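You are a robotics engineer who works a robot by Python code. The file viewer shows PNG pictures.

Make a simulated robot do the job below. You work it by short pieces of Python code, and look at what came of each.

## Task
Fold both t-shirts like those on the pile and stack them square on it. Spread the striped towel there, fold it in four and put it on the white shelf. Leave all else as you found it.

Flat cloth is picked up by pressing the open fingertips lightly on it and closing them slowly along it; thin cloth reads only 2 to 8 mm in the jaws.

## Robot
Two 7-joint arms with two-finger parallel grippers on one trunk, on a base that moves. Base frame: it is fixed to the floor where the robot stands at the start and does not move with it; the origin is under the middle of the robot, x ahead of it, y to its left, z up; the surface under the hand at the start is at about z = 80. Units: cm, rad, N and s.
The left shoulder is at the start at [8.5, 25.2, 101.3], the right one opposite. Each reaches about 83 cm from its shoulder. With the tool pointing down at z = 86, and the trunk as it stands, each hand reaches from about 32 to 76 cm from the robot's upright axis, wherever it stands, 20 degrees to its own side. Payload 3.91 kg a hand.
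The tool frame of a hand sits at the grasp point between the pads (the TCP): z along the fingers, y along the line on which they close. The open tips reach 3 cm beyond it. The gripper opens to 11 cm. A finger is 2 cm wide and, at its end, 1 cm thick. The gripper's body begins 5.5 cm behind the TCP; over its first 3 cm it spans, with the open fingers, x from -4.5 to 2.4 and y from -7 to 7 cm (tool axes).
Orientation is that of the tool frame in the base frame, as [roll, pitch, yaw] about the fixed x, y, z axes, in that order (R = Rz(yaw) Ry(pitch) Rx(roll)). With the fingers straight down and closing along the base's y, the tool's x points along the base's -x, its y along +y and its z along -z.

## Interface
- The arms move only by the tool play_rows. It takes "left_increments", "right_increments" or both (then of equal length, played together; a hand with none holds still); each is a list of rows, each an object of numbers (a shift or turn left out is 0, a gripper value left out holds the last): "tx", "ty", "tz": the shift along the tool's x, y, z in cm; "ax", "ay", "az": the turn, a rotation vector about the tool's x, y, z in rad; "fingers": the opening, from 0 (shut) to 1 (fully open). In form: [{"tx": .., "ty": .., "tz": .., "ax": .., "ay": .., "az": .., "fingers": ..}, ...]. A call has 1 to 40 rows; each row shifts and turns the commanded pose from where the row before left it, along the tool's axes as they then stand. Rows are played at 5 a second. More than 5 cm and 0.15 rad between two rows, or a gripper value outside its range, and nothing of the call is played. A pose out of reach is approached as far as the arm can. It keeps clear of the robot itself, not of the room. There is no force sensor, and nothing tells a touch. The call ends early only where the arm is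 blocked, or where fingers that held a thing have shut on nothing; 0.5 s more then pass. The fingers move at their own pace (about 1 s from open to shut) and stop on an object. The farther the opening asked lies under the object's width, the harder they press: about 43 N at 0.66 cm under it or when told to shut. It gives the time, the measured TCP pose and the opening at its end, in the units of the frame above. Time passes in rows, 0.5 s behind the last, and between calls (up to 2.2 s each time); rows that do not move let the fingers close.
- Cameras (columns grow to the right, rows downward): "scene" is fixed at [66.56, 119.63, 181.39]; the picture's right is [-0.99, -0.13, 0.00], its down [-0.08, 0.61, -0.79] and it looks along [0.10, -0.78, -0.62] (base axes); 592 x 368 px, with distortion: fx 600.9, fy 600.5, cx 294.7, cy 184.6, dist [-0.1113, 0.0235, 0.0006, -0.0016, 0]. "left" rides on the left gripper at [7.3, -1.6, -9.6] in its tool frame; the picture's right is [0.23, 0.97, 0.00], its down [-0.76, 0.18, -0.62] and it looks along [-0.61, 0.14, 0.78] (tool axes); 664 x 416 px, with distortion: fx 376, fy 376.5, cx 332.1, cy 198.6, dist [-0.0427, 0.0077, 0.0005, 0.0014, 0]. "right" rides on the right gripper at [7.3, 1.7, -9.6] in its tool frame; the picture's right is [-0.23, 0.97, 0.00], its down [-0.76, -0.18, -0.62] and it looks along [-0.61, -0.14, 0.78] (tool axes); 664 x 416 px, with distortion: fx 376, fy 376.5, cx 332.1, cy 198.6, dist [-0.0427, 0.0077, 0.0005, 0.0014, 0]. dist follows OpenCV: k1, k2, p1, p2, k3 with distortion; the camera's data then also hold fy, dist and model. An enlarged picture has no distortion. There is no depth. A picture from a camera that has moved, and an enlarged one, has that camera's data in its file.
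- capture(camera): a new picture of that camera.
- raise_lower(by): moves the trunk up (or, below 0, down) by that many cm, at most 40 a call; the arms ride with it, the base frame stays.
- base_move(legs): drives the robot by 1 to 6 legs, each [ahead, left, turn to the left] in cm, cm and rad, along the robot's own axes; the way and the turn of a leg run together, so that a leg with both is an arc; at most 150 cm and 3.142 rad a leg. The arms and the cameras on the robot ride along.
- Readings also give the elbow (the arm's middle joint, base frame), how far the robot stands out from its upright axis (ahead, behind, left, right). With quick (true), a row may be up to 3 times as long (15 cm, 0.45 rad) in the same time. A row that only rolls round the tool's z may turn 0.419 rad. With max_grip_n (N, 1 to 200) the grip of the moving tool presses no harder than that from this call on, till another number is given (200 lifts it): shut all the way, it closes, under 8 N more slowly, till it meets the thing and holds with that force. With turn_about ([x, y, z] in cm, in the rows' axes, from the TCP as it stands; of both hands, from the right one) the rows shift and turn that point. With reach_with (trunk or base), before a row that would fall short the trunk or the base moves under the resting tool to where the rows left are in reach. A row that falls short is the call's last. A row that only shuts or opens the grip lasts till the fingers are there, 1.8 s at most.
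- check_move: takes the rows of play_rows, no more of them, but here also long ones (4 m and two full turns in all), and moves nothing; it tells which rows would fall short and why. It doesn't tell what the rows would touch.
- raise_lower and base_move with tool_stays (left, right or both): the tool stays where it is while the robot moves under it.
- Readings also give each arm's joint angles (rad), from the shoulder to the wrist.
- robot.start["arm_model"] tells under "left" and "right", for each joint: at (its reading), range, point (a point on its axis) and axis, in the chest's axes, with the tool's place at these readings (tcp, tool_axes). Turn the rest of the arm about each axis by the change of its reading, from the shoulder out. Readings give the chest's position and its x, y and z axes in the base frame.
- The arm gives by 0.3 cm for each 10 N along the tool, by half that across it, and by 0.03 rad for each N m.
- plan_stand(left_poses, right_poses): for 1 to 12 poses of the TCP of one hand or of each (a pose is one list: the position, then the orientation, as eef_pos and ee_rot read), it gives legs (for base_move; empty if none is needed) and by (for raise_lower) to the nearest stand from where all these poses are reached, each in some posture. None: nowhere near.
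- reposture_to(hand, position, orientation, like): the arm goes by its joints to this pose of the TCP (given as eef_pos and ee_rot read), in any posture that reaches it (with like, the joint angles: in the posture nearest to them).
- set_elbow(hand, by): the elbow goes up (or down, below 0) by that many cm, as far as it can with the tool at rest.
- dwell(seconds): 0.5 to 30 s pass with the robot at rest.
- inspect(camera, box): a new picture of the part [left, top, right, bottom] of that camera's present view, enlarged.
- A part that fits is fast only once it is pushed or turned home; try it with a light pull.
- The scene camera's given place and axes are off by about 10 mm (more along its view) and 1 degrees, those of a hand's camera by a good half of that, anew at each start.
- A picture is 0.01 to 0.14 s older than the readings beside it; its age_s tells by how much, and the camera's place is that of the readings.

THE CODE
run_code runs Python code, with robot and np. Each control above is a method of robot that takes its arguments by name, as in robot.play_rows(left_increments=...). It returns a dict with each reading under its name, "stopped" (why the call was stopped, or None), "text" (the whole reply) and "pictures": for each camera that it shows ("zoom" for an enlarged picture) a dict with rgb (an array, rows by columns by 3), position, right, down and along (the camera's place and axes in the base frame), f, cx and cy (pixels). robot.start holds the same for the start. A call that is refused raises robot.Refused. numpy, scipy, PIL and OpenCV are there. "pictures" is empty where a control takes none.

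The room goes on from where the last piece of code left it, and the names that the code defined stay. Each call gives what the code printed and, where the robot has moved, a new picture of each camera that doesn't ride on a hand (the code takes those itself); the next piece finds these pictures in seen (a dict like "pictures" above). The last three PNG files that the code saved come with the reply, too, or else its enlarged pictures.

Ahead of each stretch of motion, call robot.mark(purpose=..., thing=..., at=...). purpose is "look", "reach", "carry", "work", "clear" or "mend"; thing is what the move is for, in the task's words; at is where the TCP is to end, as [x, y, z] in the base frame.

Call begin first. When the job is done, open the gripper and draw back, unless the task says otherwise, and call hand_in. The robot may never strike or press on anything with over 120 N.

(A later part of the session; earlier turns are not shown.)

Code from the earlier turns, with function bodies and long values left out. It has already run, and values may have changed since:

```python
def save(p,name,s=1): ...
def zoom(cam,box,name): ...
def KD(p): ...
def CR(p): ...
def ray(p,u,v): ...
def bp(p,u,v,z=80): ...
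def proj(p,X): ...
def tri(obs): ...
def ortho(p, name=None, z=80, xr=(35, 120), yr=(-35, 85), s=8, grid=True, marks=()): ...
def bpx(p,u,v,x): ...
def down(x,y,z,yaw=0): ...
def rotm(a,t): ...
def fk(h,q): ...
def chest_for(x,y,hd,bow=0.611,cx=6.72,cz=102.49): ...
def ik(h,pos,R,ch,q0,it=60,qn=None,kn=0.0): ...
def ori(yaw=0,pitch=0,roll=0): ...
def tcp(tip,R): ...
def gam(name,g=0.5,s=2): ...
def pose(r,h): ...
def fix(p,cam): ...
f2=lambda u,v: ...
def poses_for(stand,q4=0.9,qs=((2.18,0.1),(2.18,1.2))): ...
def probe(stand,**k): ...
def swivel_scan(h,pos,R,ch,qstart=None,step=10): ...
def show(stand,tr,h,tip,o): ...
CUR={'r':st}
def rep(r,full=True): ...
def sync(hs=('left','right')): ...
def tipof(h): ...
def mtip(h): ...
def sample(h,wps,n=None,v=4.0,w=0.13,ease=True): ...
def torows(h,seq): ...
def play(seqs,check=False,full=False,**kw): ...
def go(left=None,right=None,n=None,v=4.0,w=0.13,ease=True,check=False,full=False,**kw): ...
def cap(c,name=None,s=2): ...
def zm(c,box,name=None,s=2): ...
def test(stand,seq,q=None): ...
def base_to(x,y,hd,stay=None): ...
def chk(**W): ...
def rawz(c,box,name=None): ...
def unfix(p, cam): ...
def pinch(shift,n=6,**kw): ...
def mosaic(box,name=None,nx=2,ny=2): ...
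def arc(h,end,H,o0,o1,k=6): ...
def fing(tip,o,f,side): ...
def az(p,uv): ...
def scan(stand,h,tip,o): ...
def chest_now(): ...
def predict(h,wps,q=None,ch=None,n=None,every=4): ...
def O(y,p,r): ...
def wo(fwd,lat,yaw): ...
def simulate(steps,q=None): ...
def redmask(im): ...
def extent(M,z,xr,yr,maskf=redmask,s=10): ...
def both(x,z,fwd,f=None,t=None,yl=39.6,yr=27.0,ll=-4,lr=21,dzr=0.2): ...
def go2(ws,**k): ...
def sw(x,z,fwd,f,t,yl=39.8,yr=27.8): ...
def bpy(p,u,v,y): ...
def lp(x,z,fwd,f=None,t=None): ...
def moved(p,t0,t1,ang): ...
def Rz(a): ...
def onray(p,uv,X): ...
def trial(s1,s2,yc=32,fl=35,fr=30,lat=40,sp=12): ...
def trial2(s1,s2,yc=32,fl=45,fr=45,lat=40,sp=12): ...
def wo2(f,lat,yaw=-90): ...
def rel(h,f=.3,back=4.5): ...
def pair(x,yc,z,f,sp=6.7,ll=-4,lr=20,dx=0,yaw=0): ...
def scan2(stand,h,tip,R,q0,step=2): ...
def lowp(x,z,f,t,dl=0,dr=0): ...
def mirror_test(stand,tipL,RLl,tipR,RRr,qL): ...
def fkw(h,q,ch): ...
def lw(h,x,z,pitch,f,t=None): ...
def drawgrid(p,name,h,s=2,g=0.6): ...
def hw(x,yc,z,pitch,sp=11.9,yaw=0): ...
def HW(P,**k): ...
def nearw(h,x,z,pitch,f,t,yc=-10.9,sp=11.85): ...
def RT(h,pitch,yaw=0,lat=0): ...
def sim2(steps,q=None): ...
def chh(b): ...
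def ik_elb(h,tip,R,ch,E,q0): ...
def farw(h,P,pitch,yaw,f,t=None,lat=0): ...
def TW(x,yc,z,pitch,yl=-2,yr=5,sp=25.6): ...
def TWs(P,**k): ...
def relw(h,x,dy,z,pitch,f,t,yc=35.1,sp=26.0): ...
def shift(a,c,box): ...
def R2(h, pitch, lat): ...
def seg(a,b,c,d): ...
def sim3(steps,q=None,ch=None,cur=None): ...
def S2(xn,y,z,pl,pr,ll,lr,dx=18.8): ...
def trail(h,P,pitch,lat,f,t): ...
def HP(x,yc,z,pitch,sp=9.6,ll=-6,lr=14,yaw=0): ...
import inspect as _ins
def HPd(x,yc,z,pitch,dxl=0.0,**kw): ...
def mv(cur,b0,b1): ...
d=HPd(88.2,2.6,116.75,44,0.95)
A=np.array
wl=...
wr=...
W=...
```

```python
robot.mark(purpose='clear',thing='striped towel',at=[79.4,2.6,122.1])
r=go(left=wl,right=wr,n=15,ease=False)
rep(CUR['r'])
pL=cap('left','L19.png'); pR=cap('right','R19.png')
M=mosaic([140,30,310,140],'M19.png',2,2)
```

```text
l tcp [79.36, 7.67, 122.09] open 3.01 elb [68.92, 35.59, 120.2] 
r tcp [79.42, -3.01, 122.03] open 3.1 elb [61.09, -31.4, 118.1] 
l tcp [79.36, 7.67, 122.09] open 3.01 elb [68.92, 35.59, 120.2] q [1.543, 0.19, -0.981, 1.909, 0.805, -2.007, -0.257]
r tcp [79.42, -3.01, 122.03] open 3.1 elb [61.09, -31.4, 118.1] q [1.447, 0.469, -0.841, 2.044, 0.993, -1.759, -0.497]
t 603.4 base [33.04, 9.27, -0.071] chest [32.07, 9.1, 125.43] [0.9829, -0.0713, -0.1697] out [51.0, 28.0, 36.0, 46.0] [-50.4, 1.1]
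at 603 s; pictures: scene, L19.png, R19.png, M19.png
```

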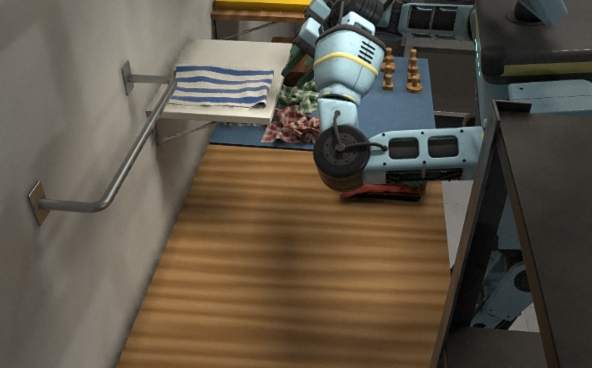

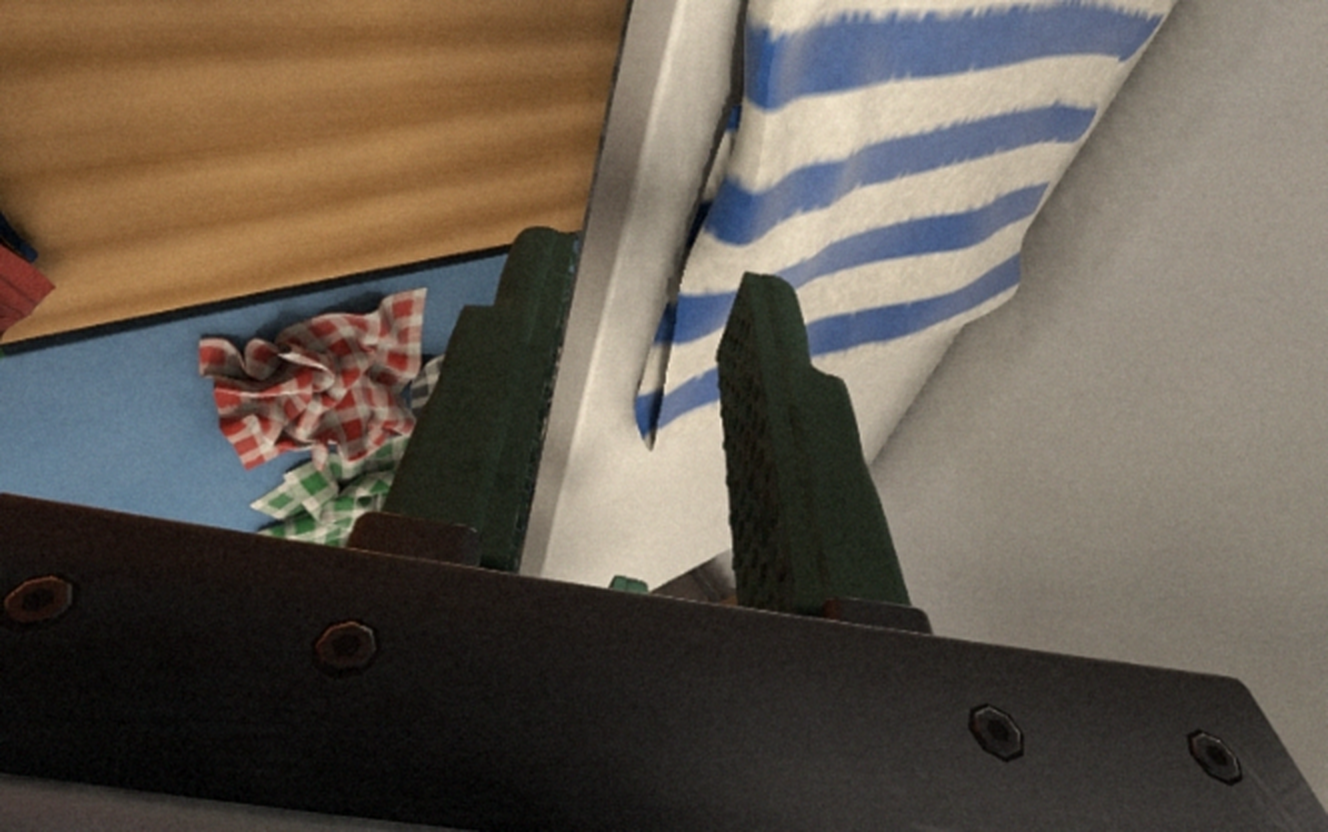

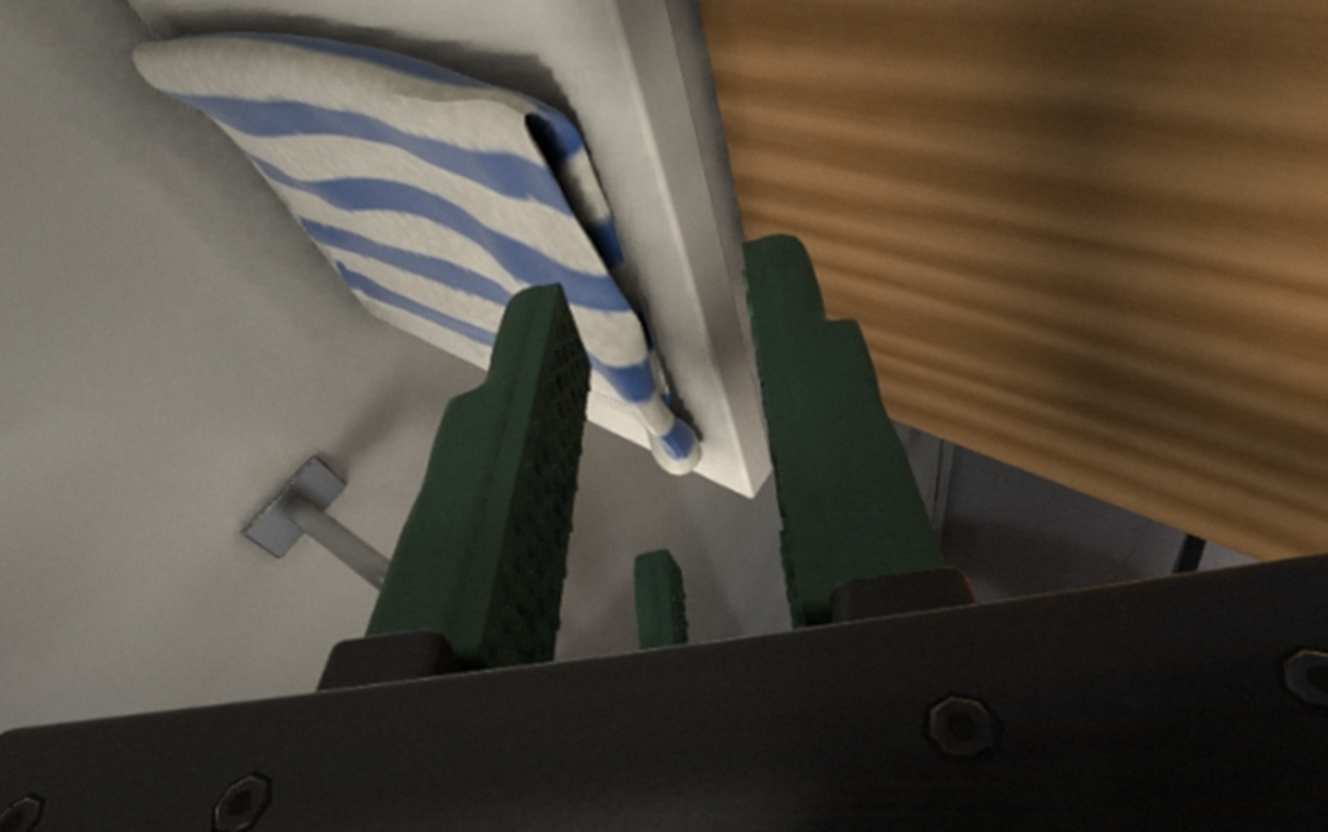

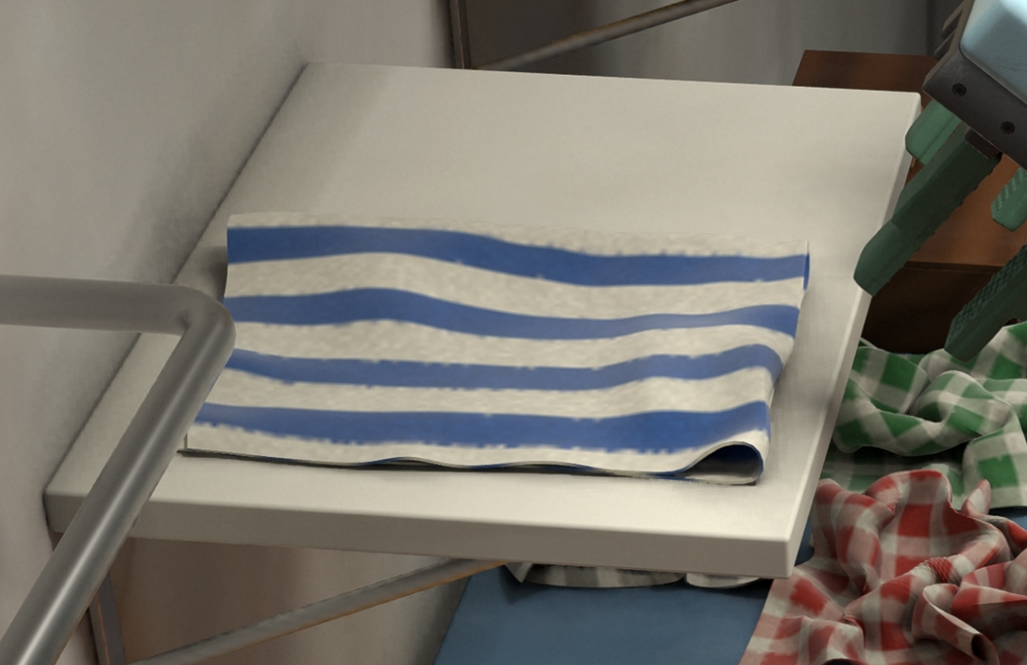

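```python
z2=zm('left',[290,0,450,240],'zL.png',2)
gam('zL.png',0.7,1)
z1=zm('right',[200,20,400,260],'zR.png',2)
gam('zR.png',0.7,1)
z3=zm('scene',[160,60,280,115],'zS.png',2)
for nm,(u,v),z in (('bot tube end',(735,112),115.5),('spine corner',(652,448),115.8),('top near',(745,60),116),('far spine',(1018,290),116.8)):
    print(nm,np.round(bp(pL,*f2(u,v),z),1))
for nm,(u,v),z in (('L3 corner',(178,453),115.3),('L4 corner',(187,450),115.6),('near open',(757,482),115.3),('near spine',(808,241),115.8),('far spine',(229,214),116.8)):
    print(nm,np.round(bp(M,u,v,z),1))
print(tri([(M,808,241),(pL,*f2(652,448)),(pR,*f2(530,113))]))
```

```text
bot tube end [ 86.6   8.3 115.5]
spine corner [ 87.6  -5.1 115.8]
top near [ 85.9   9.9 116. ]
far spine [110.   -2.7 116.8]
L3 corner [107.2  13.7 115.3]
L4 corner [106.8  13.9 115.6]
near open [ 86.5  12.9 115.3]
near spine [ 87.3  -4.2 115.8]
far spine [109.5  -1.5 116.8]
(array([ 86.83,  -3.34, 116.52]), [0.3823575590994411, 0.39352774040216076, 0.12521073741189323])
at 603 s; pictures: zL.png, zR.png, zS.png
```

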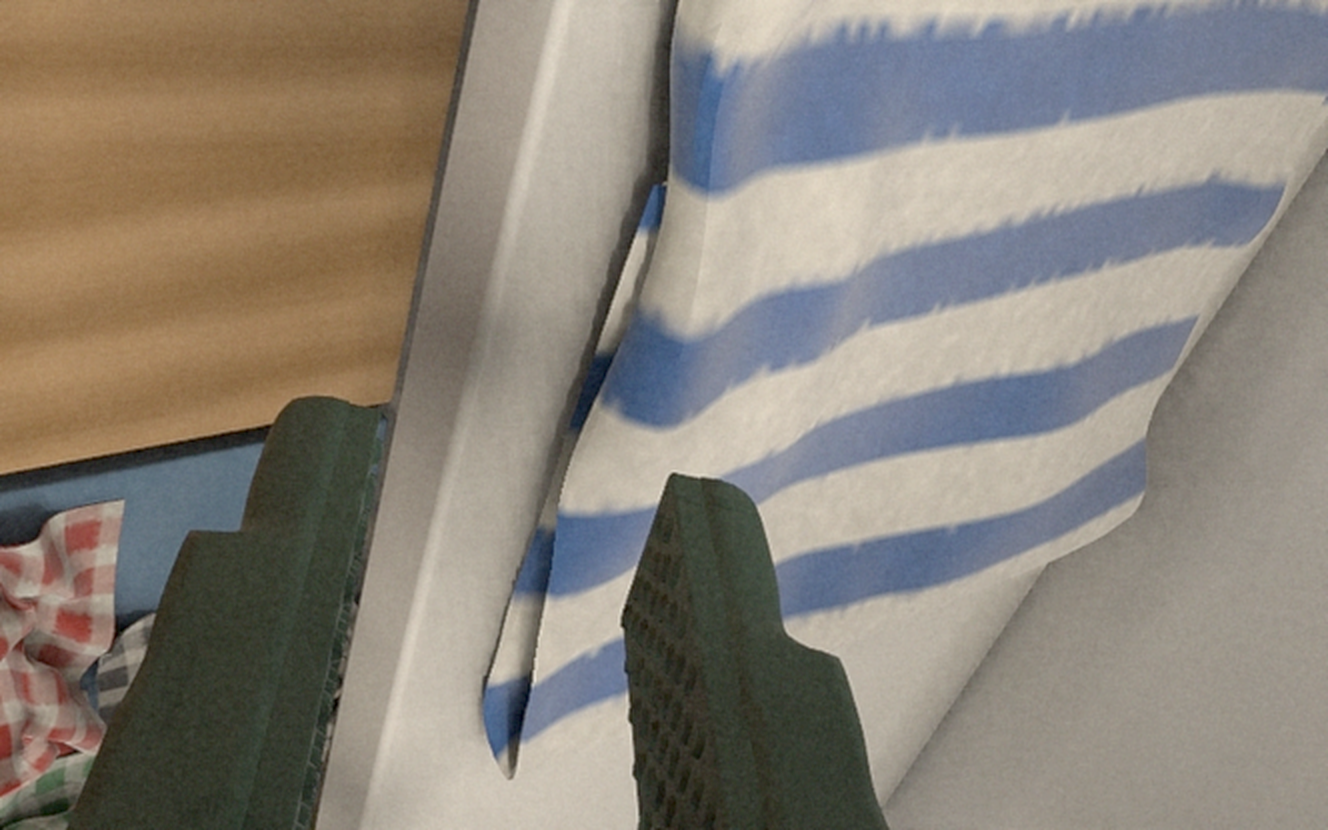

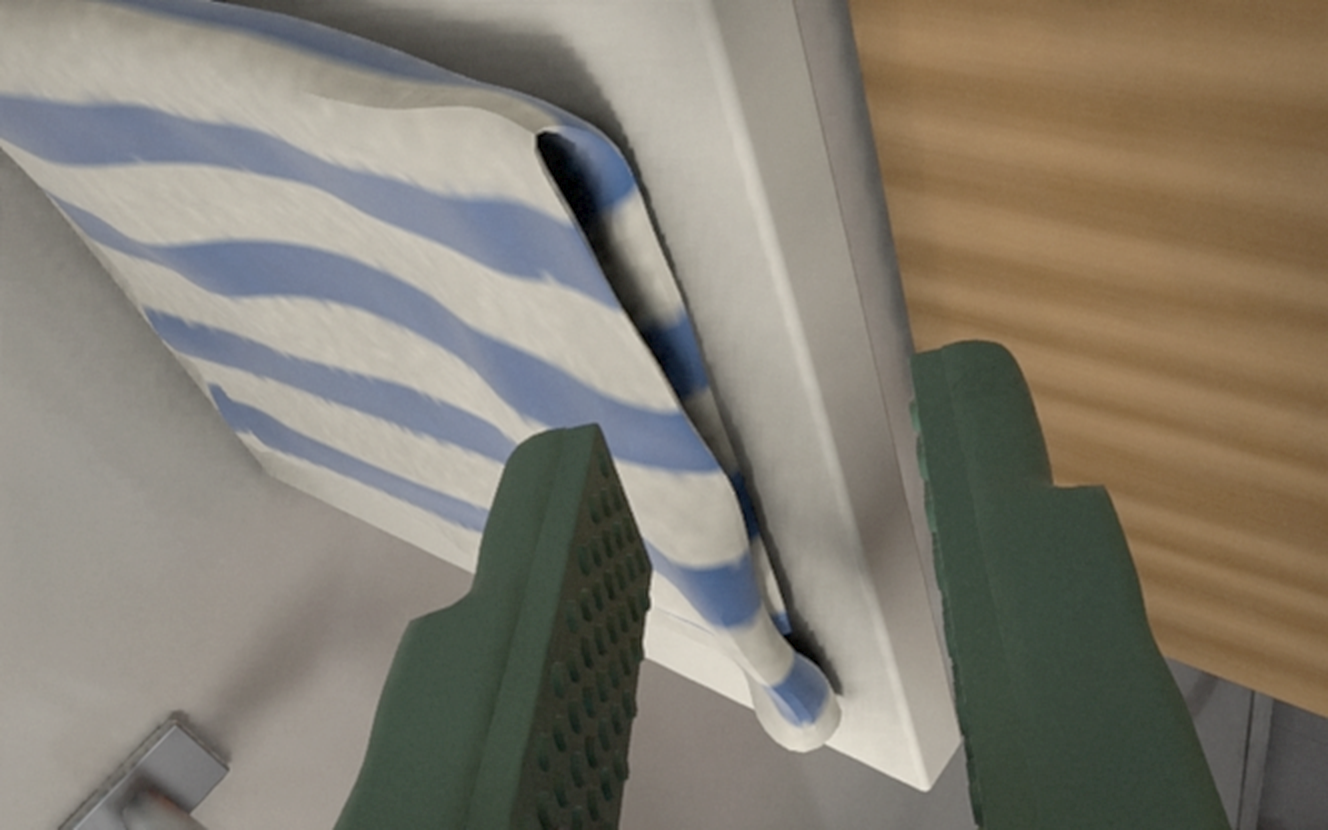

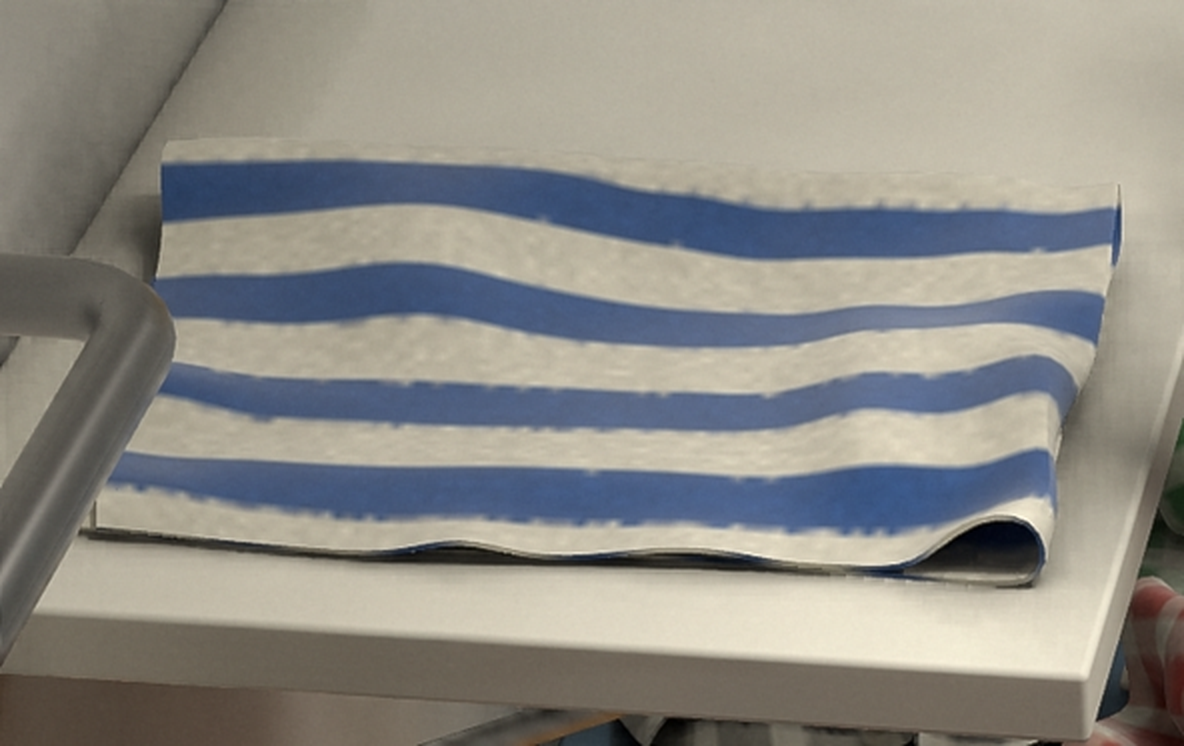

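```python
z2=zm('left',[470,0,620,180],'zL.png',2)
gam('zL.png',0.8,1)
z1=zm('right',[50,5,230,180],'zR.png',2)
gam('zR.png',0.7,1)
z3=zm('scene',[160,62,220,112],'zS.png',2)
```

```text
at 603 s; pictures: zL.png, zR.png, zS.png
```

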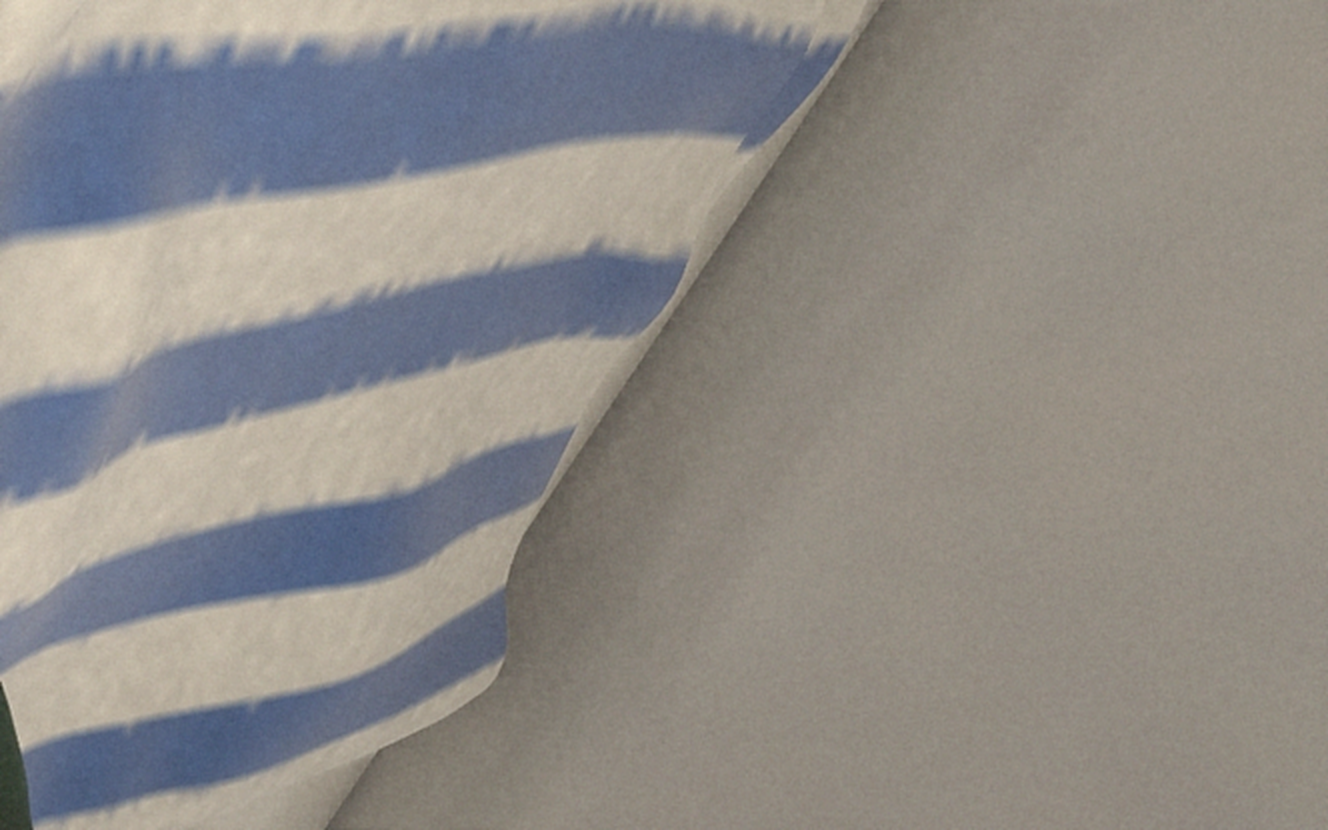

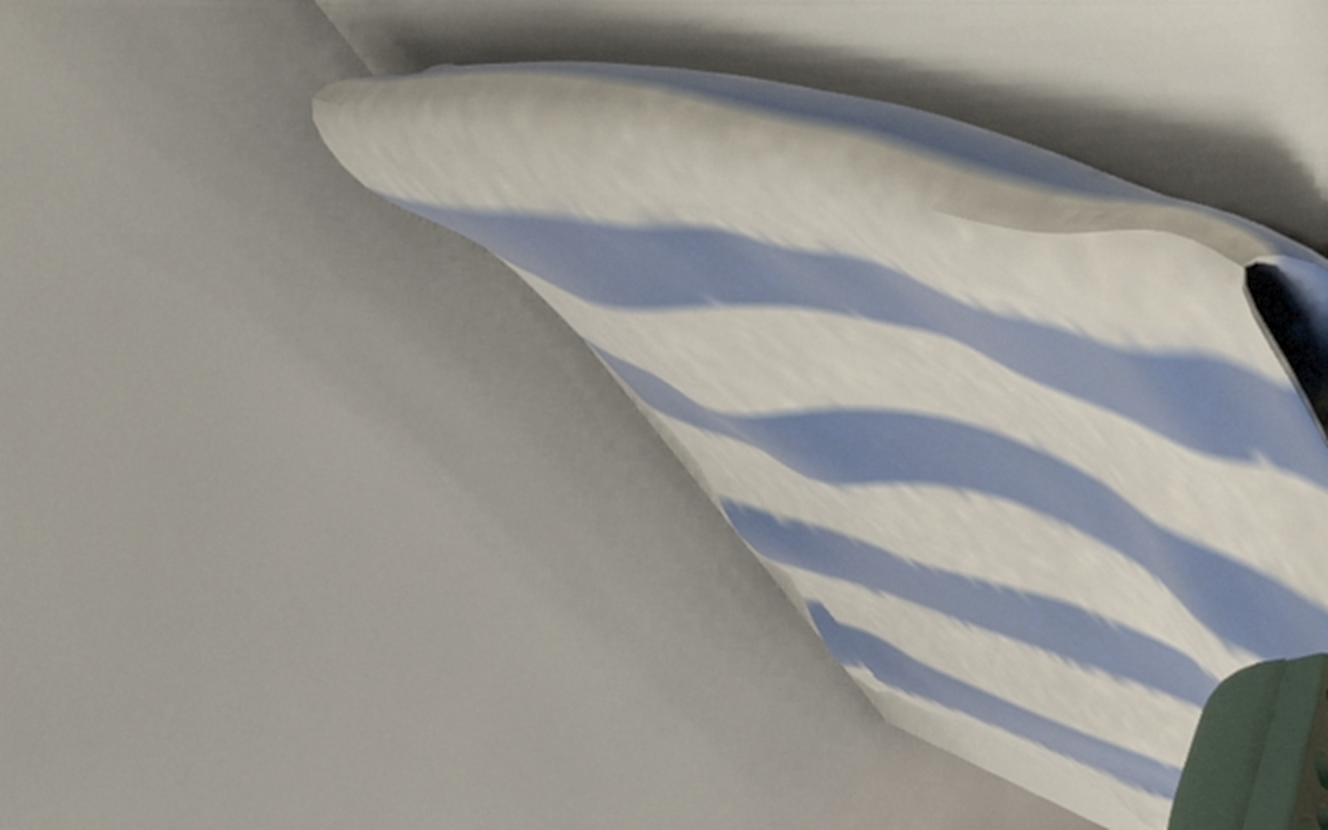

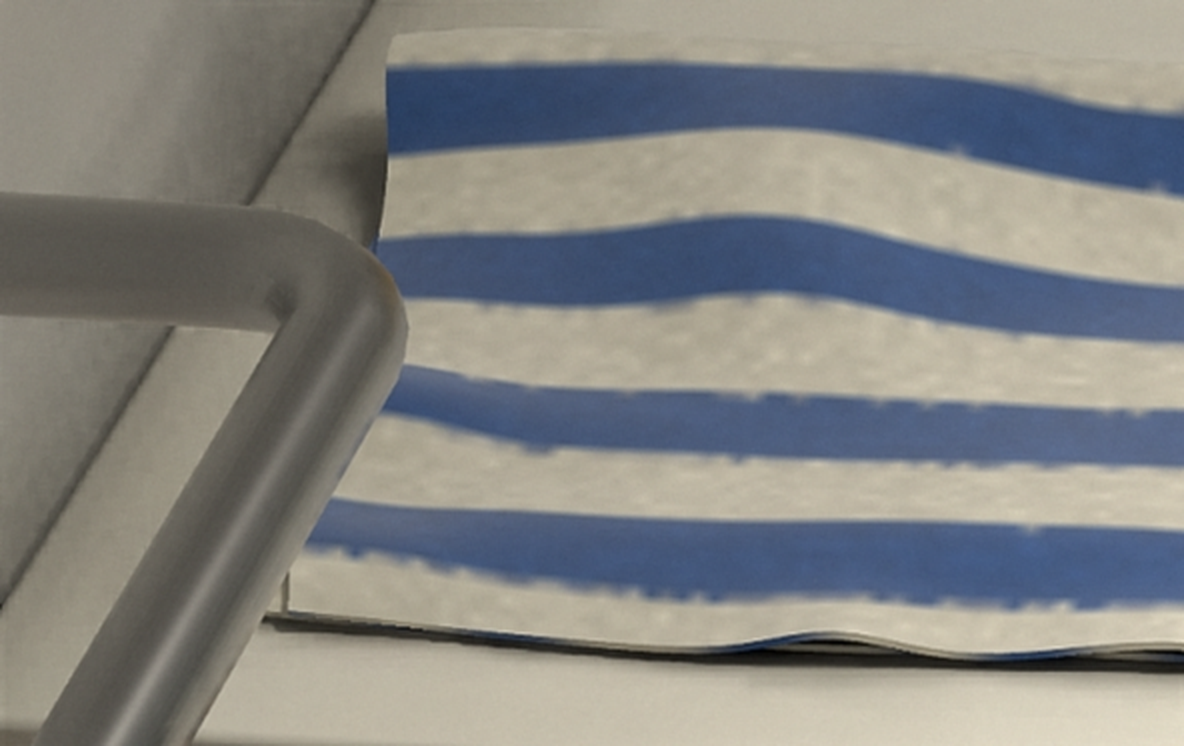

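```python
z2=zm('left',[330,10,410,90],'zL.png',1)
z1=zm('right',[300,165,380,245],'zR.png',1)
z3=zm('scene',[245,88,280,112],'zS.png',1)
print('bot',tri([(pL,*f2(733,108)),(pR,*f2(668,396))]))
print('top',tri([(M,762,465),(pR,*f2(695,462))]))
```

```text
bot (array([ 86.5 ,   8.51, 115.73]), [0.14922867393396627, 0.14922867393397968])
top (array([ 86.34,  12.68, 115.88]), [0.048311632670265545, 0.04831163267022972])
at 603 s; pictures: zL.png, zR.png, zS.png
```

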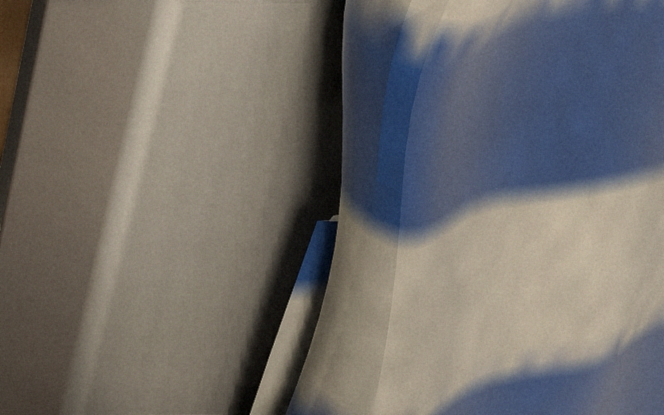

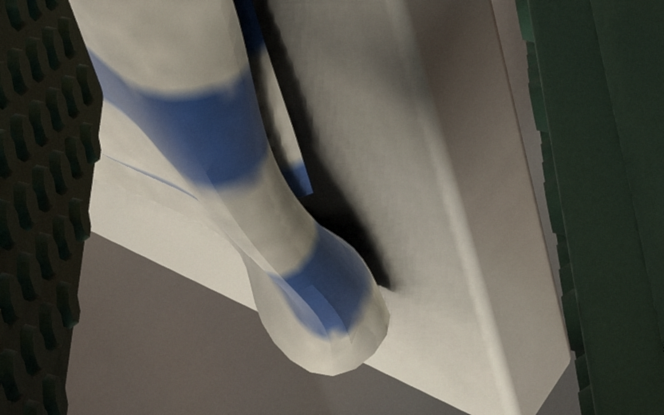

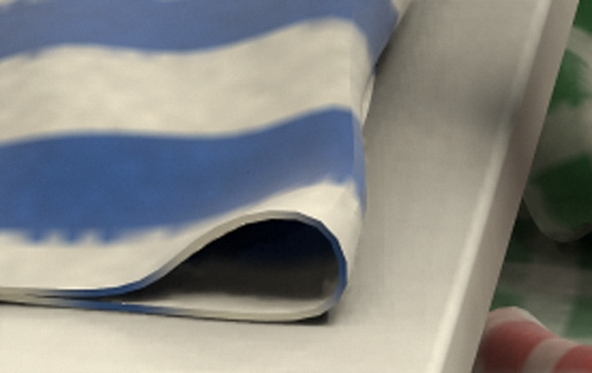

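```python
import cv2
def edges_col(p,cols,v0,v1):
    # blue/white transitions along picture columns
    im=p['rgb'].astype(float); b=(im[...,2]-im[...,0])/(im.sum(-1)+1)
    b=cv2.GaussianBlur(b,(0,0),1.2)
    out={}
    for u in cols:
        c=b[v0:v1,u]>0.04
        idx=np.nonzero(c[1:]!=c[:-1])[0]
        out[u]=[(v0+i+0.5,'B' if c[i+1] else 'W') for i in idx]
    return out
E=edges_col(M,range(240,810,20),200,470)
for u in E: print(u,[(int(v),t) for v,t in E[u]])
zr=zm('right',[60,10,320,173],'zR.png',2)
print(zr['rgb'].shape)
```

```text
240 [(226, 'B'), (262, 'W'), (296, 'B'), (321, 'W'), (349, 'B'), (370, 'W'), (406, 'B'), (427, 'W')]
260 [(226, 'B'), (260, 'W'), (295, 'B'), (322, 'W'), (354, 'B'), (375, 'W'), (406, 'B'), (431, 'W')]
280 [(225, 'B'), (259, 'W'), (295, 'B'), (324, 'W'), (356, 'B'), (380, 'W'), (407, 'B'), (436, 'W'), (458, 'B'), (459, 'W')]
300 [(225, 'B'), (258, 'W'), (294, 'B'), (325, 'W'), (357, 'B'), (381, 'W'), (408, 'B'), (437, 'W')]
320 [(225, 'B'), (256, 'W'), (292, 'B'), (324, 'W'), (358, 'B'), (382, 'W'), (409, 'B'), (440, 'W')]
340 [(225, 'B'), (254, 'W'), (290, 'B'), (324, 'W'), (358, 'B'), (383, 'W'), (410, 'B'), (442, 'W')]
360 [(226, 'B'), (252, 'W'), (287, 'B'), (320, 'W'), (359, 'B'), (384, 'W'), (411, 'B'), (444, 'W')]
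380 [(227, 'B'), (252, 'W'), (287, 'B'), (319, 'W'), (359, 'B'), (385, 'W'), (411, 'B'), (442, 'W'), (459, 'B'), (464, 'W')]
400 [(228, 'B'), (253, 'W'), (289, 'B'), (321, 'W'), (360, 'B'), (386, 'W'), (411, 'B'), (442, 'W')]
420 [(228, 'B'), (256, 'W'), (293, 'B'), (324, 'W'), (361, 'B'), (387, 'W'), (411, 'B'), (441, 'W')]
440 [(229, 'B'), (260, 'W'), (298, 'B'), (328, 'W'), (362, 'B'), (387, 'W'), (411, 'B'), (445, 'W')]
460 [(231, 'B'), (263, 'W'), (303, 'B'), (332, 'W'), (363, 'B'), (387, 'W'), (411, 'B'), (445, 'W')]
480 [(234, 'B'), (268, 'W'), (307, 'B'), (335, 'W'), (364, 'B'), (387, 'W'), (412, 'B'), (447, 'W'), (464, 'B')]
500 [(239, 'B'), (272, 'W'), (310, 'B'), (336, 'W'), (365, 'B'), (388, 'W'), (413, 'B'), (444, 'W'), (463, 'B'), (467, 'W')]
520 [(243, 'B'), (276, 'W'), (313, 'B'), (337, 'W'), (367, 'B'), (389, 'W'), (413, 'B'), (446, 'W')]
540 [(245, 'B'), (277, 'W'), (315, 'B'), (339, 'W'), (366, 'B'), (389, 'W'), (414, 'B'), (445, 'W')]
560 [(247, 'B'), (282, 'W'), (317, 'B'), (338, 'W'), (366, 'B'), (390, 'W'), (416, 'B'), (448, 'W'), (465, 'B')]
580 [(251, 'B'), (285, 'W'), (317, 'B'), (338, 'W'), (367, 'B'), (389, 'W'), (417, 'B'), (447, 'W'), (465, 'B')]
600 [(254, 'B'), (286, 'W'), (319, 'B'), (337, 'W'), (367, 'B'), (388, 'W'), (418, 'B'), (449, 'W')]
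620 [(254, 'B'), (285, 'W'), (318, 'B'), (335, 'W'), (362, 'B'), (384, 'W'), (415, 'B'), (450, 'W')]
640 [(254, 'B'), (285, 'W'), (315, 'B'), (330, 'W'), (358, 'B'), (379, 'W'), (412, 'B'), (453, 'W')]
660 [(253, 'B'), (285, 'W'), (313, 'B'), (327, 'W'), (354, 'B'), (376, 'W'), (409, 'B'), (452, 'W')]
680 [(253, 'B'), (284, 'W'), (314, 'B'), (326, 'W'), (354, 'B'), (378, 'W'), (410, 'B'), (450, 'W'), (468, 'B')]
700 [(255, 'B'), (283, 'W'), (314, 'B'), (325, 'W'), (355, 'B'), (379, 'W'), (411, 'B'), (447, 'W')]
720 [(255, 'B'), (281, 'W'), (312, 'B'), (324, 'W'), (352, 'B'), (375, 'W'), (410, 'B'), (440, 'W'), (447, 'B'), (461, 'W')]
740 [(254, 'B'), (281, 'W'), (308, 'B'), (323, 'W'), (346, 'B'), (369, 'W'), (405, 'B'), (431, 'W'), (443, 'B'), (463, 'W')]
760 [(257, 'B'), (279, 'W'), (305, 'B'), (326, 'W'), (344, 'B'), (366, 'W'), (400, 'B'), (429, 'W'), (453, 'B')]
780 [(257, 'B'), (279, 'W'), (304, 'B'), (331, 'W'), (361, 'B'), (370, 'W')]
800 [(254, 'B'), (276, 'W')]
(415, 664, 3)
at 603 s; pictures: zR.png
```

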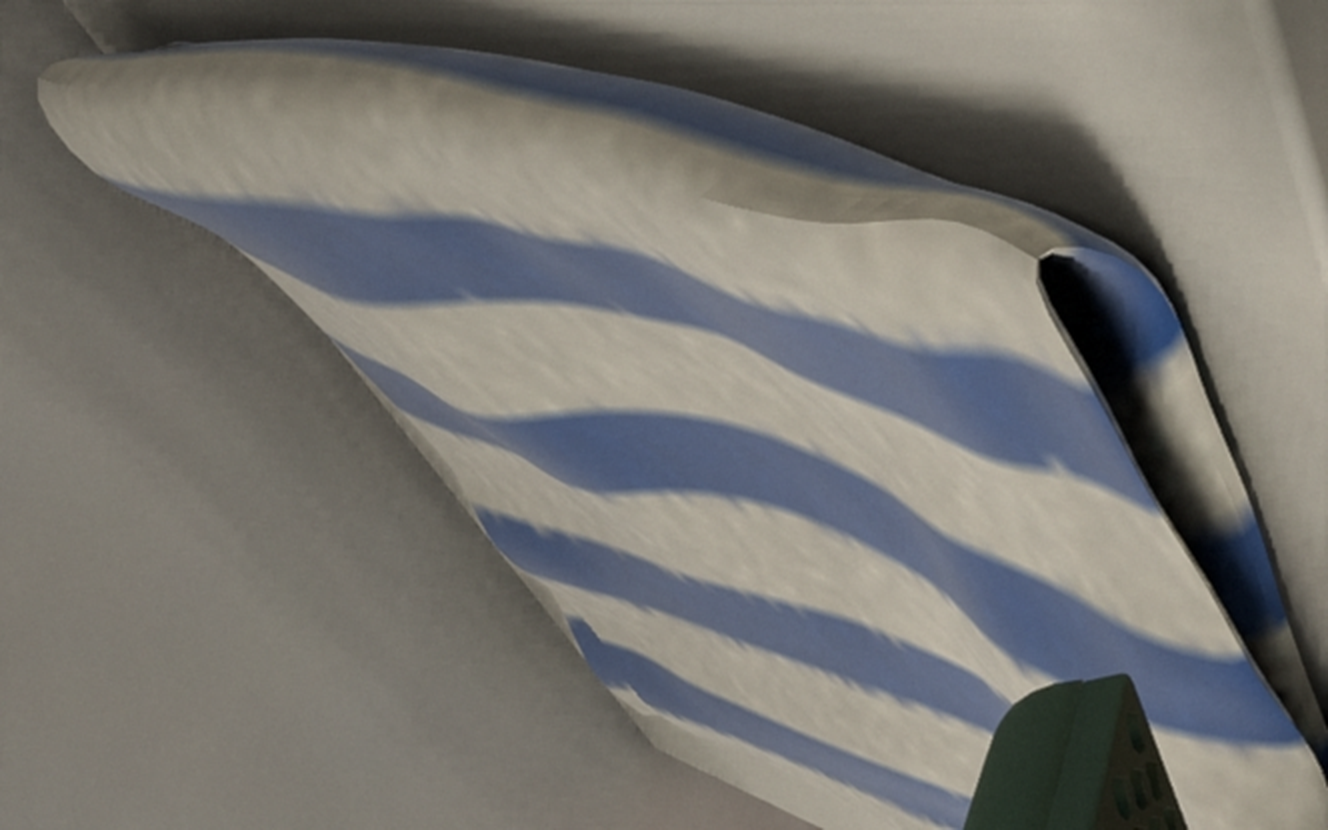

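```python
curvesR={0:[(110,182),(200,198),(300,203),(400,214),(480,222),(560,240),(640,252),(700,283),(760,308),(840,322),(920,348),(1000,354),(1090,388)],
1:[(250,258),(300,284),(360,303),(460,298),(560,301),(660,318),(740,342),(820,385),(900,420),(980,458),(1060,468),(1160,512)],
2:[(345,345),(420,388),(500,420),(600,412),(700,415),(800,450),(880,490),(960,545),(1060,595),(1160,645),(1250,658)],
3:[(380,400),(440,425),(520,455),(600,490),(700,490),(800,513),(900,565),(980,630),(1040,678)]}
def dens(pts,n=12):
    P=np.array(pts,float); t=np.arange(len(P)); tt=np.linspace(0,len(P)-1,n*len(P))
    return np.c_[np.interp(tt,t,P[:,0]),np.interp(tt,t,P[:,1])]
for k in range(4):
    C=dens(curvesR[k],5); row=[]
    for u in range(240,800,40):
        v=E[u][k][0]; best=None
        for c in C:
            X,e=tri([(M,u,v),(zr,*f2(*c))])
            if best is None or e[0]<best[1]: best=(X,e[0])
        row.append((np.round(best[0],1).tolist(),round(best[1],2)))
    print(k,[r_[0] for r_ in row if r_[1]<0.15])
```

```text
0 [[108.8, -0.6, 116.8], [107.3, -0.8, 116.8], [105.8, -1.0, 116.9], [104.3, -1.2, 116.9], [102.7, -1.3, 116.8], [101.1, -1.4, 116.7], [99.6, -1.5, 116.6], [98.0, -1.5, 116.4], [96.5, -1.4, 116.3], [94.9, -1.4, 116.2], [93.3, -1.3, 116.3], [91.8, -1.4, 116.4], [90.2, -1.4, 116.4], [88.7, -1.6, 116.4]]
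1 [[108.4, 1.1, 116.2], [106.9, 0.9, 116.4], [105.3, 0.9, 116.5], [103.8, 0.6, 116.7], [102.3, 0.3, 116.6], [100.8, 0.2, 116.3], [99.3, 0.1, 116.0], [97.8, 0.1, 115.8], [96.2, 0.2, 115.7], [94.6, 0.3, 115.7], [93.0, 0.4, 115.9], [91.5, 0.4, 116.0], [89.9, 0.3, 116.2], [88.5, 0.0, 116.3]]
2 [[107.9, 3.2, 115.8], [106.3, 3.2, 116.0], [104.8, 3.0, 116.2], [103.3, 2.7, 116.4], [101.8, 2.6, 116.3], [100.3, 2.4, 115.9], [98.8, 2.3, 115.5], [97.3, 2.2, 115.4], [95.8, 2.3, 115.4], [94.2, 2.5, 115.5], [92.6, 2.5, 115.8], [91.1, 2.5, 116.0], [89.5, 2.6, 116.2], [88.1, 2.3, 116.4]]
3 [[107.5, 4.7, 115.6], [105.9, 4.7, 115.6], [104.4, 4.6, 115.7], [102.9, 4.3, 115.9], [101.4, 4.2, 115.9], [99.9, 4.1, 115.6], [98.5, 4.0, 115.4], [96.9, 4.0, 115.3], [95.4, 4.0, 115.4], [93.9, 4.1, 115.7], [92.3, 4.1, 116.1], [90.8, 4.1, 116.4]]
at 603 s; pictures: none, as the robot has not moved
```

```python
def RW(x,y,z,pitch,lat=14,f=None,t=None):
    w=(np.array([x,y,z],float),RT('right',pitch,0,lat),f)
    return w+(t,) if t is not None else w
print(np.abs(RT('right',7,0,14)-HP(1,1,1,7)['right'][1]).max())
print([ (j['range']) for j in robot.start['arm_model']['right']['joints']] if 'joints' in robot.start['arm_model']['right'] else robot.start['arm_model']['right'].keys())
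for lat in (14,25,35):
  for xc in (93.5,94.7):
    wps=[RW(86,-2,123,22,lat),RW(xc,-0.4,119,2,lat),RW(xc,-0.4,115.9,0,lat),RW(xc,-3.8,115.9,0,lat)]
    print('lat',lat,'xc',xc)
    sim3([{'right':w[:2]} for w in wps[1:]])
```

```text
0.0
dict_keys(['at', 'range', 'point', 'axis', 'slides', 'tcp', 'tool_axes'])
lat 14 xc 93.5
l [ 81.2   7.4 119.7] elb [ 69.  36. 121.] max [69. 36.] wr [ 68.  10. 137.] q [ 1.57  0.21 -1.01  1.91  0.83 -1.99 -0.24] 
r [ 93.5  -0.4 119. ] elb [ 65. -15. 130.] max [ 65. -15.] wr [ 93.  -6. 140.] q [ 1.83 -0.03 -0.91  0.54  1.24 -1.83 -1.09] 
   gap arm 17.0 hands 12.3
l [ 81.2   7.4 119.7] elb [ 69.  36. 121.] max [69. 36.] wr [ 68.  10. 137.] q [ 1.57  0.21 -1.01  1.91  0.83 -1.99 -0.24] 
r [ 93.5  -0.4 115.9] elb [ 65. -15. 128.] max [ 65. -15.] wr [ 93.  -6. 137.] q [ 1.78 -0.04 -0.91  0.53  1.23 -1.82 -1.1 ] 
   gap arm 20.0 hands 20.0
l [ 81.2   7.4 119.7] elb [ 69.  36. 121.] max [69. 36.] wr [ 68.  10. 137.] q [ 1.57  0.21 -1.01  1.91  0.83 -1.99 -0.24] 
r [ 93.5  -3.8 115.9] elb [ 65. -18. 128.] max [ 66. -15.] wr [ 93.  -9. 137.] q [ 1.76  0.05 -0.91  0.61  1.24 -1.84 -1.11] 
   gap arm 20.3 hands 20.5
lat 14 xc 94.7
l [ 81.2   7.4 119.7] elb [ 69.  36. 121.] max [69. 36.] wr [ 68.  10. 137.] q [ 1.57  0.21 -1.01  1.91  0.83 -1.99 -0.24] 
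r [ 94.7  -0.4 119. ] elb [ 64. -11. 133.] max [ 65. -11.] wr [ 94.  -6. 140.] q [ 1.93 -0.16 -0.92  0.19  1.22 -1.76 -1.27] 
   gap arm 17.0 hands 12.4
l [ 81.2   7.4 119.7] elb [ 69.  36. 121.] max [69. 36.] wr [ 68.  10. 137.] q [ 1.57  0.21 -1.01  1.91  0.83 -1.99 -0.24] 
r [ 94.7  -0.4 115.9] elb [ 65. -11. 131.] max [ 65. -11.] wr [ 94.  -6. 137.] q [ 1.88 -0.16 -0.94  0.19  1.23 -1.74 -1.27] 
   gap arm 18.2 hands 21.0
l [ 81.2   7.4 119.7] elb [ 69.  36. 121.] max [69. 36.] wr [ 68.  10. 137.] q [ 1.57  0.21 -1.01  1.91  0.83 -1.99 -0.24] 
r [ 94.7  -3.8 115.9] elb [ 65. -15. 130.] max [ 65. -11.] wr [ 95.  -9. 137.] q [ 1.83 -0.05 -0.94  0.35  1.24 -1.79 -1.24] 
   gap arm 18.5 hands 21.6
lat 25 xc 93.5
l [ 81.2   7.4 119.7] elb [ 69.  36. 121.] max [69. 36.] wr [ 68.  10. 137.] q [ 1.57  0.21 -1.01  1.91  0.83 -1.99 -0.24] 
r [ 93.5  -0.4 119. ] elb [ 65. -18. 127.] max [ 65. -18.] wr [ 93. -10. 139.] q [ 1.75  0.05 -0.81  0.66  1.33 -1.79 -1.06] 
   gap arm 17.5 hands 12.5
l [ 81.2   7.4 119.7] elb [ 69.  36. 121.] max [69. 36.] wr [ 68.  10. 137.] q [ 1.57  0.21 -1.01  1.91  0.83 -1.99 -0.24] 
r [ 93.5  -0.4 115.9] elb [ 66. -18. 126.] max [ 66. -18.] wr [ 93. -10. 136.] q [ 1.7   0.05 -0.82  0.65  1.32 -1.78 -1.07] 
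   gap arm 22.9 hands 20.8
l [ 81.2   7.4 119.7] elb [ 69.  36. 121.] max [69. 36.] wr [ 68.  10. 137.] q [ 1.57  0.21 -1.01  1.91  0.83 -1.99 -0.24] 
r [ 93.5  -3.8 115.9] elb [ 65. -20. 125.] max [ 66. -18.] wr [ 93. -13. 136.] q [ 1.69  0.12 -0.81  0.69  1.33 -1.8  -1.1 ] 
   gap arm 23.2 hands 21.4
lat 25 xc 94.7
l [ 81.2   7.4 119.7] elb [ 69.  36. 121.] max [69. 36.] wr [ 68.  10. 137.] q [ 1.57  0.21 -1.01  1.91  0.83 -1.99 -0.24] 
r [ 94.7  -0.4 119. ] elb [ 65. -16. 129.] max [ 65. -16.] wr [ 94. -10. 139.] q [ 1.81 -0.01 -0.82  0.47  1.31 -1.76 -1.16] 
   gap arm 17.5 hands 12.5
l [ 81.2   7.4 119.7] elb [ 69.  36. 121.] max [69. 36.] wr [ 68.  10. 137.] q [ 1.57  0.21 -1.01  1.91  0.83 -1.99 -0.24] 
r [ 94.7  -0.4 115.9] elb [ 65. -16. 128.] max [ 65. -16.] wr [ 95. -10. 136.] q [ 1.77 -0.02 -0.83  0.45  1.31 -1.75 -1.18] 
   gap arm 22.1 hands 21.8
l [ 81.2   7.4 119.7] elb [ 69.  36. 121.] max [69. 36.] wr [ 68.  10. 137.] q [ 1.57  0.21 -1.01  1.91  0.83 -1.99 -0.24] 
r [ 94.7  -3.8 115.9] elb [ 65. -18. 127.] max [ 66. -16.] wr [ 95. -13. 136.] q [ 1.75  0.06 -0.82  0.5   1.32 -1.78 -1.2 ] 
   gap arm 22.5 hands 22.4
lat 35 xc 93.5
l [ 81.2   7.4 119.7] elb [ 69.  36. 121.] max [69. 36.] wr [ 68.  10. 137.] q [ 1.57  0.21 -1.01  1.91  0.83 -1.99 -0.24] 
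r [ 93.5  -0.4 119. ] elb [ 65. -20. 125.] max [ 65. -20.] wr [ 93. -13. 137.] q [ 1.67  0.11 -0.72  0.73  1.41 -1.74 -1.06] 
   gap arm 17.9 hands 12.7
l [ 81.2   7.4 119.7] elb [ 69.  36. 121.] max [69. 36.] wr [ 68.  10. 137.] q [ 1.57  0.21 -1.01  1.91  0.83 -1.99 -0.24] 
r [ 93.5  -0.4 115.9] elb [ 65. -20. 124.] max [ 65. -20.] wr [ 93. -13. 134.] q [ 1.63  0.11 -0.73  0.72  1.41 -1.73 -1.07] 
   gap arm 25.1 hands 21.5
l [ 81.2   7.4 119.7] elb [ 69.  36. 121.] max [69. 36.] wr [ 68.  10. 137.] q [ 1.57  0.21 -1.01  1.91  0.83 -1.99 -0.24] 
r [ 93.5  -3.8 115.9] elb [ 65. -22. 123.] max [ 65. -21.] wr [ 93. -16. 134.] q [ 1.62  0.17 -0.72  0.73  1.42 -1.76 -1.11] 
   gap arm 25.5 hands 22.2
lat 35 xc 94.7
l [ 81.2   7.4 119.7] elb [ 69.  36. 121.] max [69. 36.] wr [ 68.  10. 137.] q [ 1.57  0.21 -1.01  1.91  0.83 -1.99 -0.24] 
r [ 94.7  -0.4 119. ] elb [ 65. -19. 127.] max [ 65. -19.] wr [ 94. -13. 137.] q [ 1.73  0.06 -0.73  0.58  1.4  -1.73 -1.14] 
   gap arm 17.9 hands 12.7
l [ 81.2   7.4 119.7] elb [ 69.  36. 121.] max [69. 36.] wr [ 68.  10. 137.] q [ 1.57  0.21 -1.01  1.91  0.83 -1.99 -0.24] 
r [ 94.7  -0.4 115.9] elb [ 66. -19. 125.] max [ 66. -19.] wr [ 95. -13. 134.] q [ 1.68  0.06 -0.74  0.56  1.4  -1.71 -1.16] 
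   gap arm 24.6 hands 22.5
l [ 81.2   7.4 119.7] elb [ 69.  36. 121.] max [69. 36.] wr [ 68.  10. 137.] q [ 1.57  0.21 -1.01  1.91  0.83 -1.99 -0.24] 
r [ 94.7  -3.8 115.9] elb [ 65. -20. 125.] max [ 66. -19.] wr [ 95. -16. 134.] q [ 1.68  0.12 -0.73  0.57  1.41 -1.74 -1.2 ] 
   gap arm 24.9 hands 23.2
at 603 s; pictures: none, as the robot has not moved
```

```python
robot.mark(purpose='mend',thing='striped towel',at=[94,-0.7,120.4])
wps=[RW(86.3,-1.4,121.6,24,17,0.62),RW(92.8,0.1,119.8,4,20,1.0),RW(94,0.3,117.6,0,20,1.0)]
r=go(right=wps,n=11)
rep(CUR['r']); print(mtip('right'))
pL=cap('left','L20.png'); pR=cap('right','R20.png')
M=mosaic([140,30,310,140],'M20.png',2,2)
```

```text
l tcp [79.43, 7.62, 122.11] open 3.01 elb [68.89, 35.51, 120.2] 
r tcp [94.03, -0.73, 120.43] open 10.8 elb [65.2, -14.1, 129.99] 
l tcp [79.43, 7.62, 122.11] open 3.01 elb [68.89, 35.51, 120.2] q [1.541, 0.19, -0.981, 1.908, 0.805, -2.007, -0.258]
r tcp [94.03, -0.73, 120.43] open 10.8 elb [65.2, -14.1, 129.99] q [1.831, -0.061, -0.902, 0.401, 1.316, -1.777, -1.166]
t 606.0 base [33.04, 9.26, -0.071] chest [32.08, 9.08, 125.46] [0.9831, -0.0713, -0.1683] out [69.0, 28.0, 36.0, 32.0] [-50.4, 1.1]
[ 94.02   0.29 117.61]
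at 606 s; pictures: scene, L20.png, R20.png, M20.png
```

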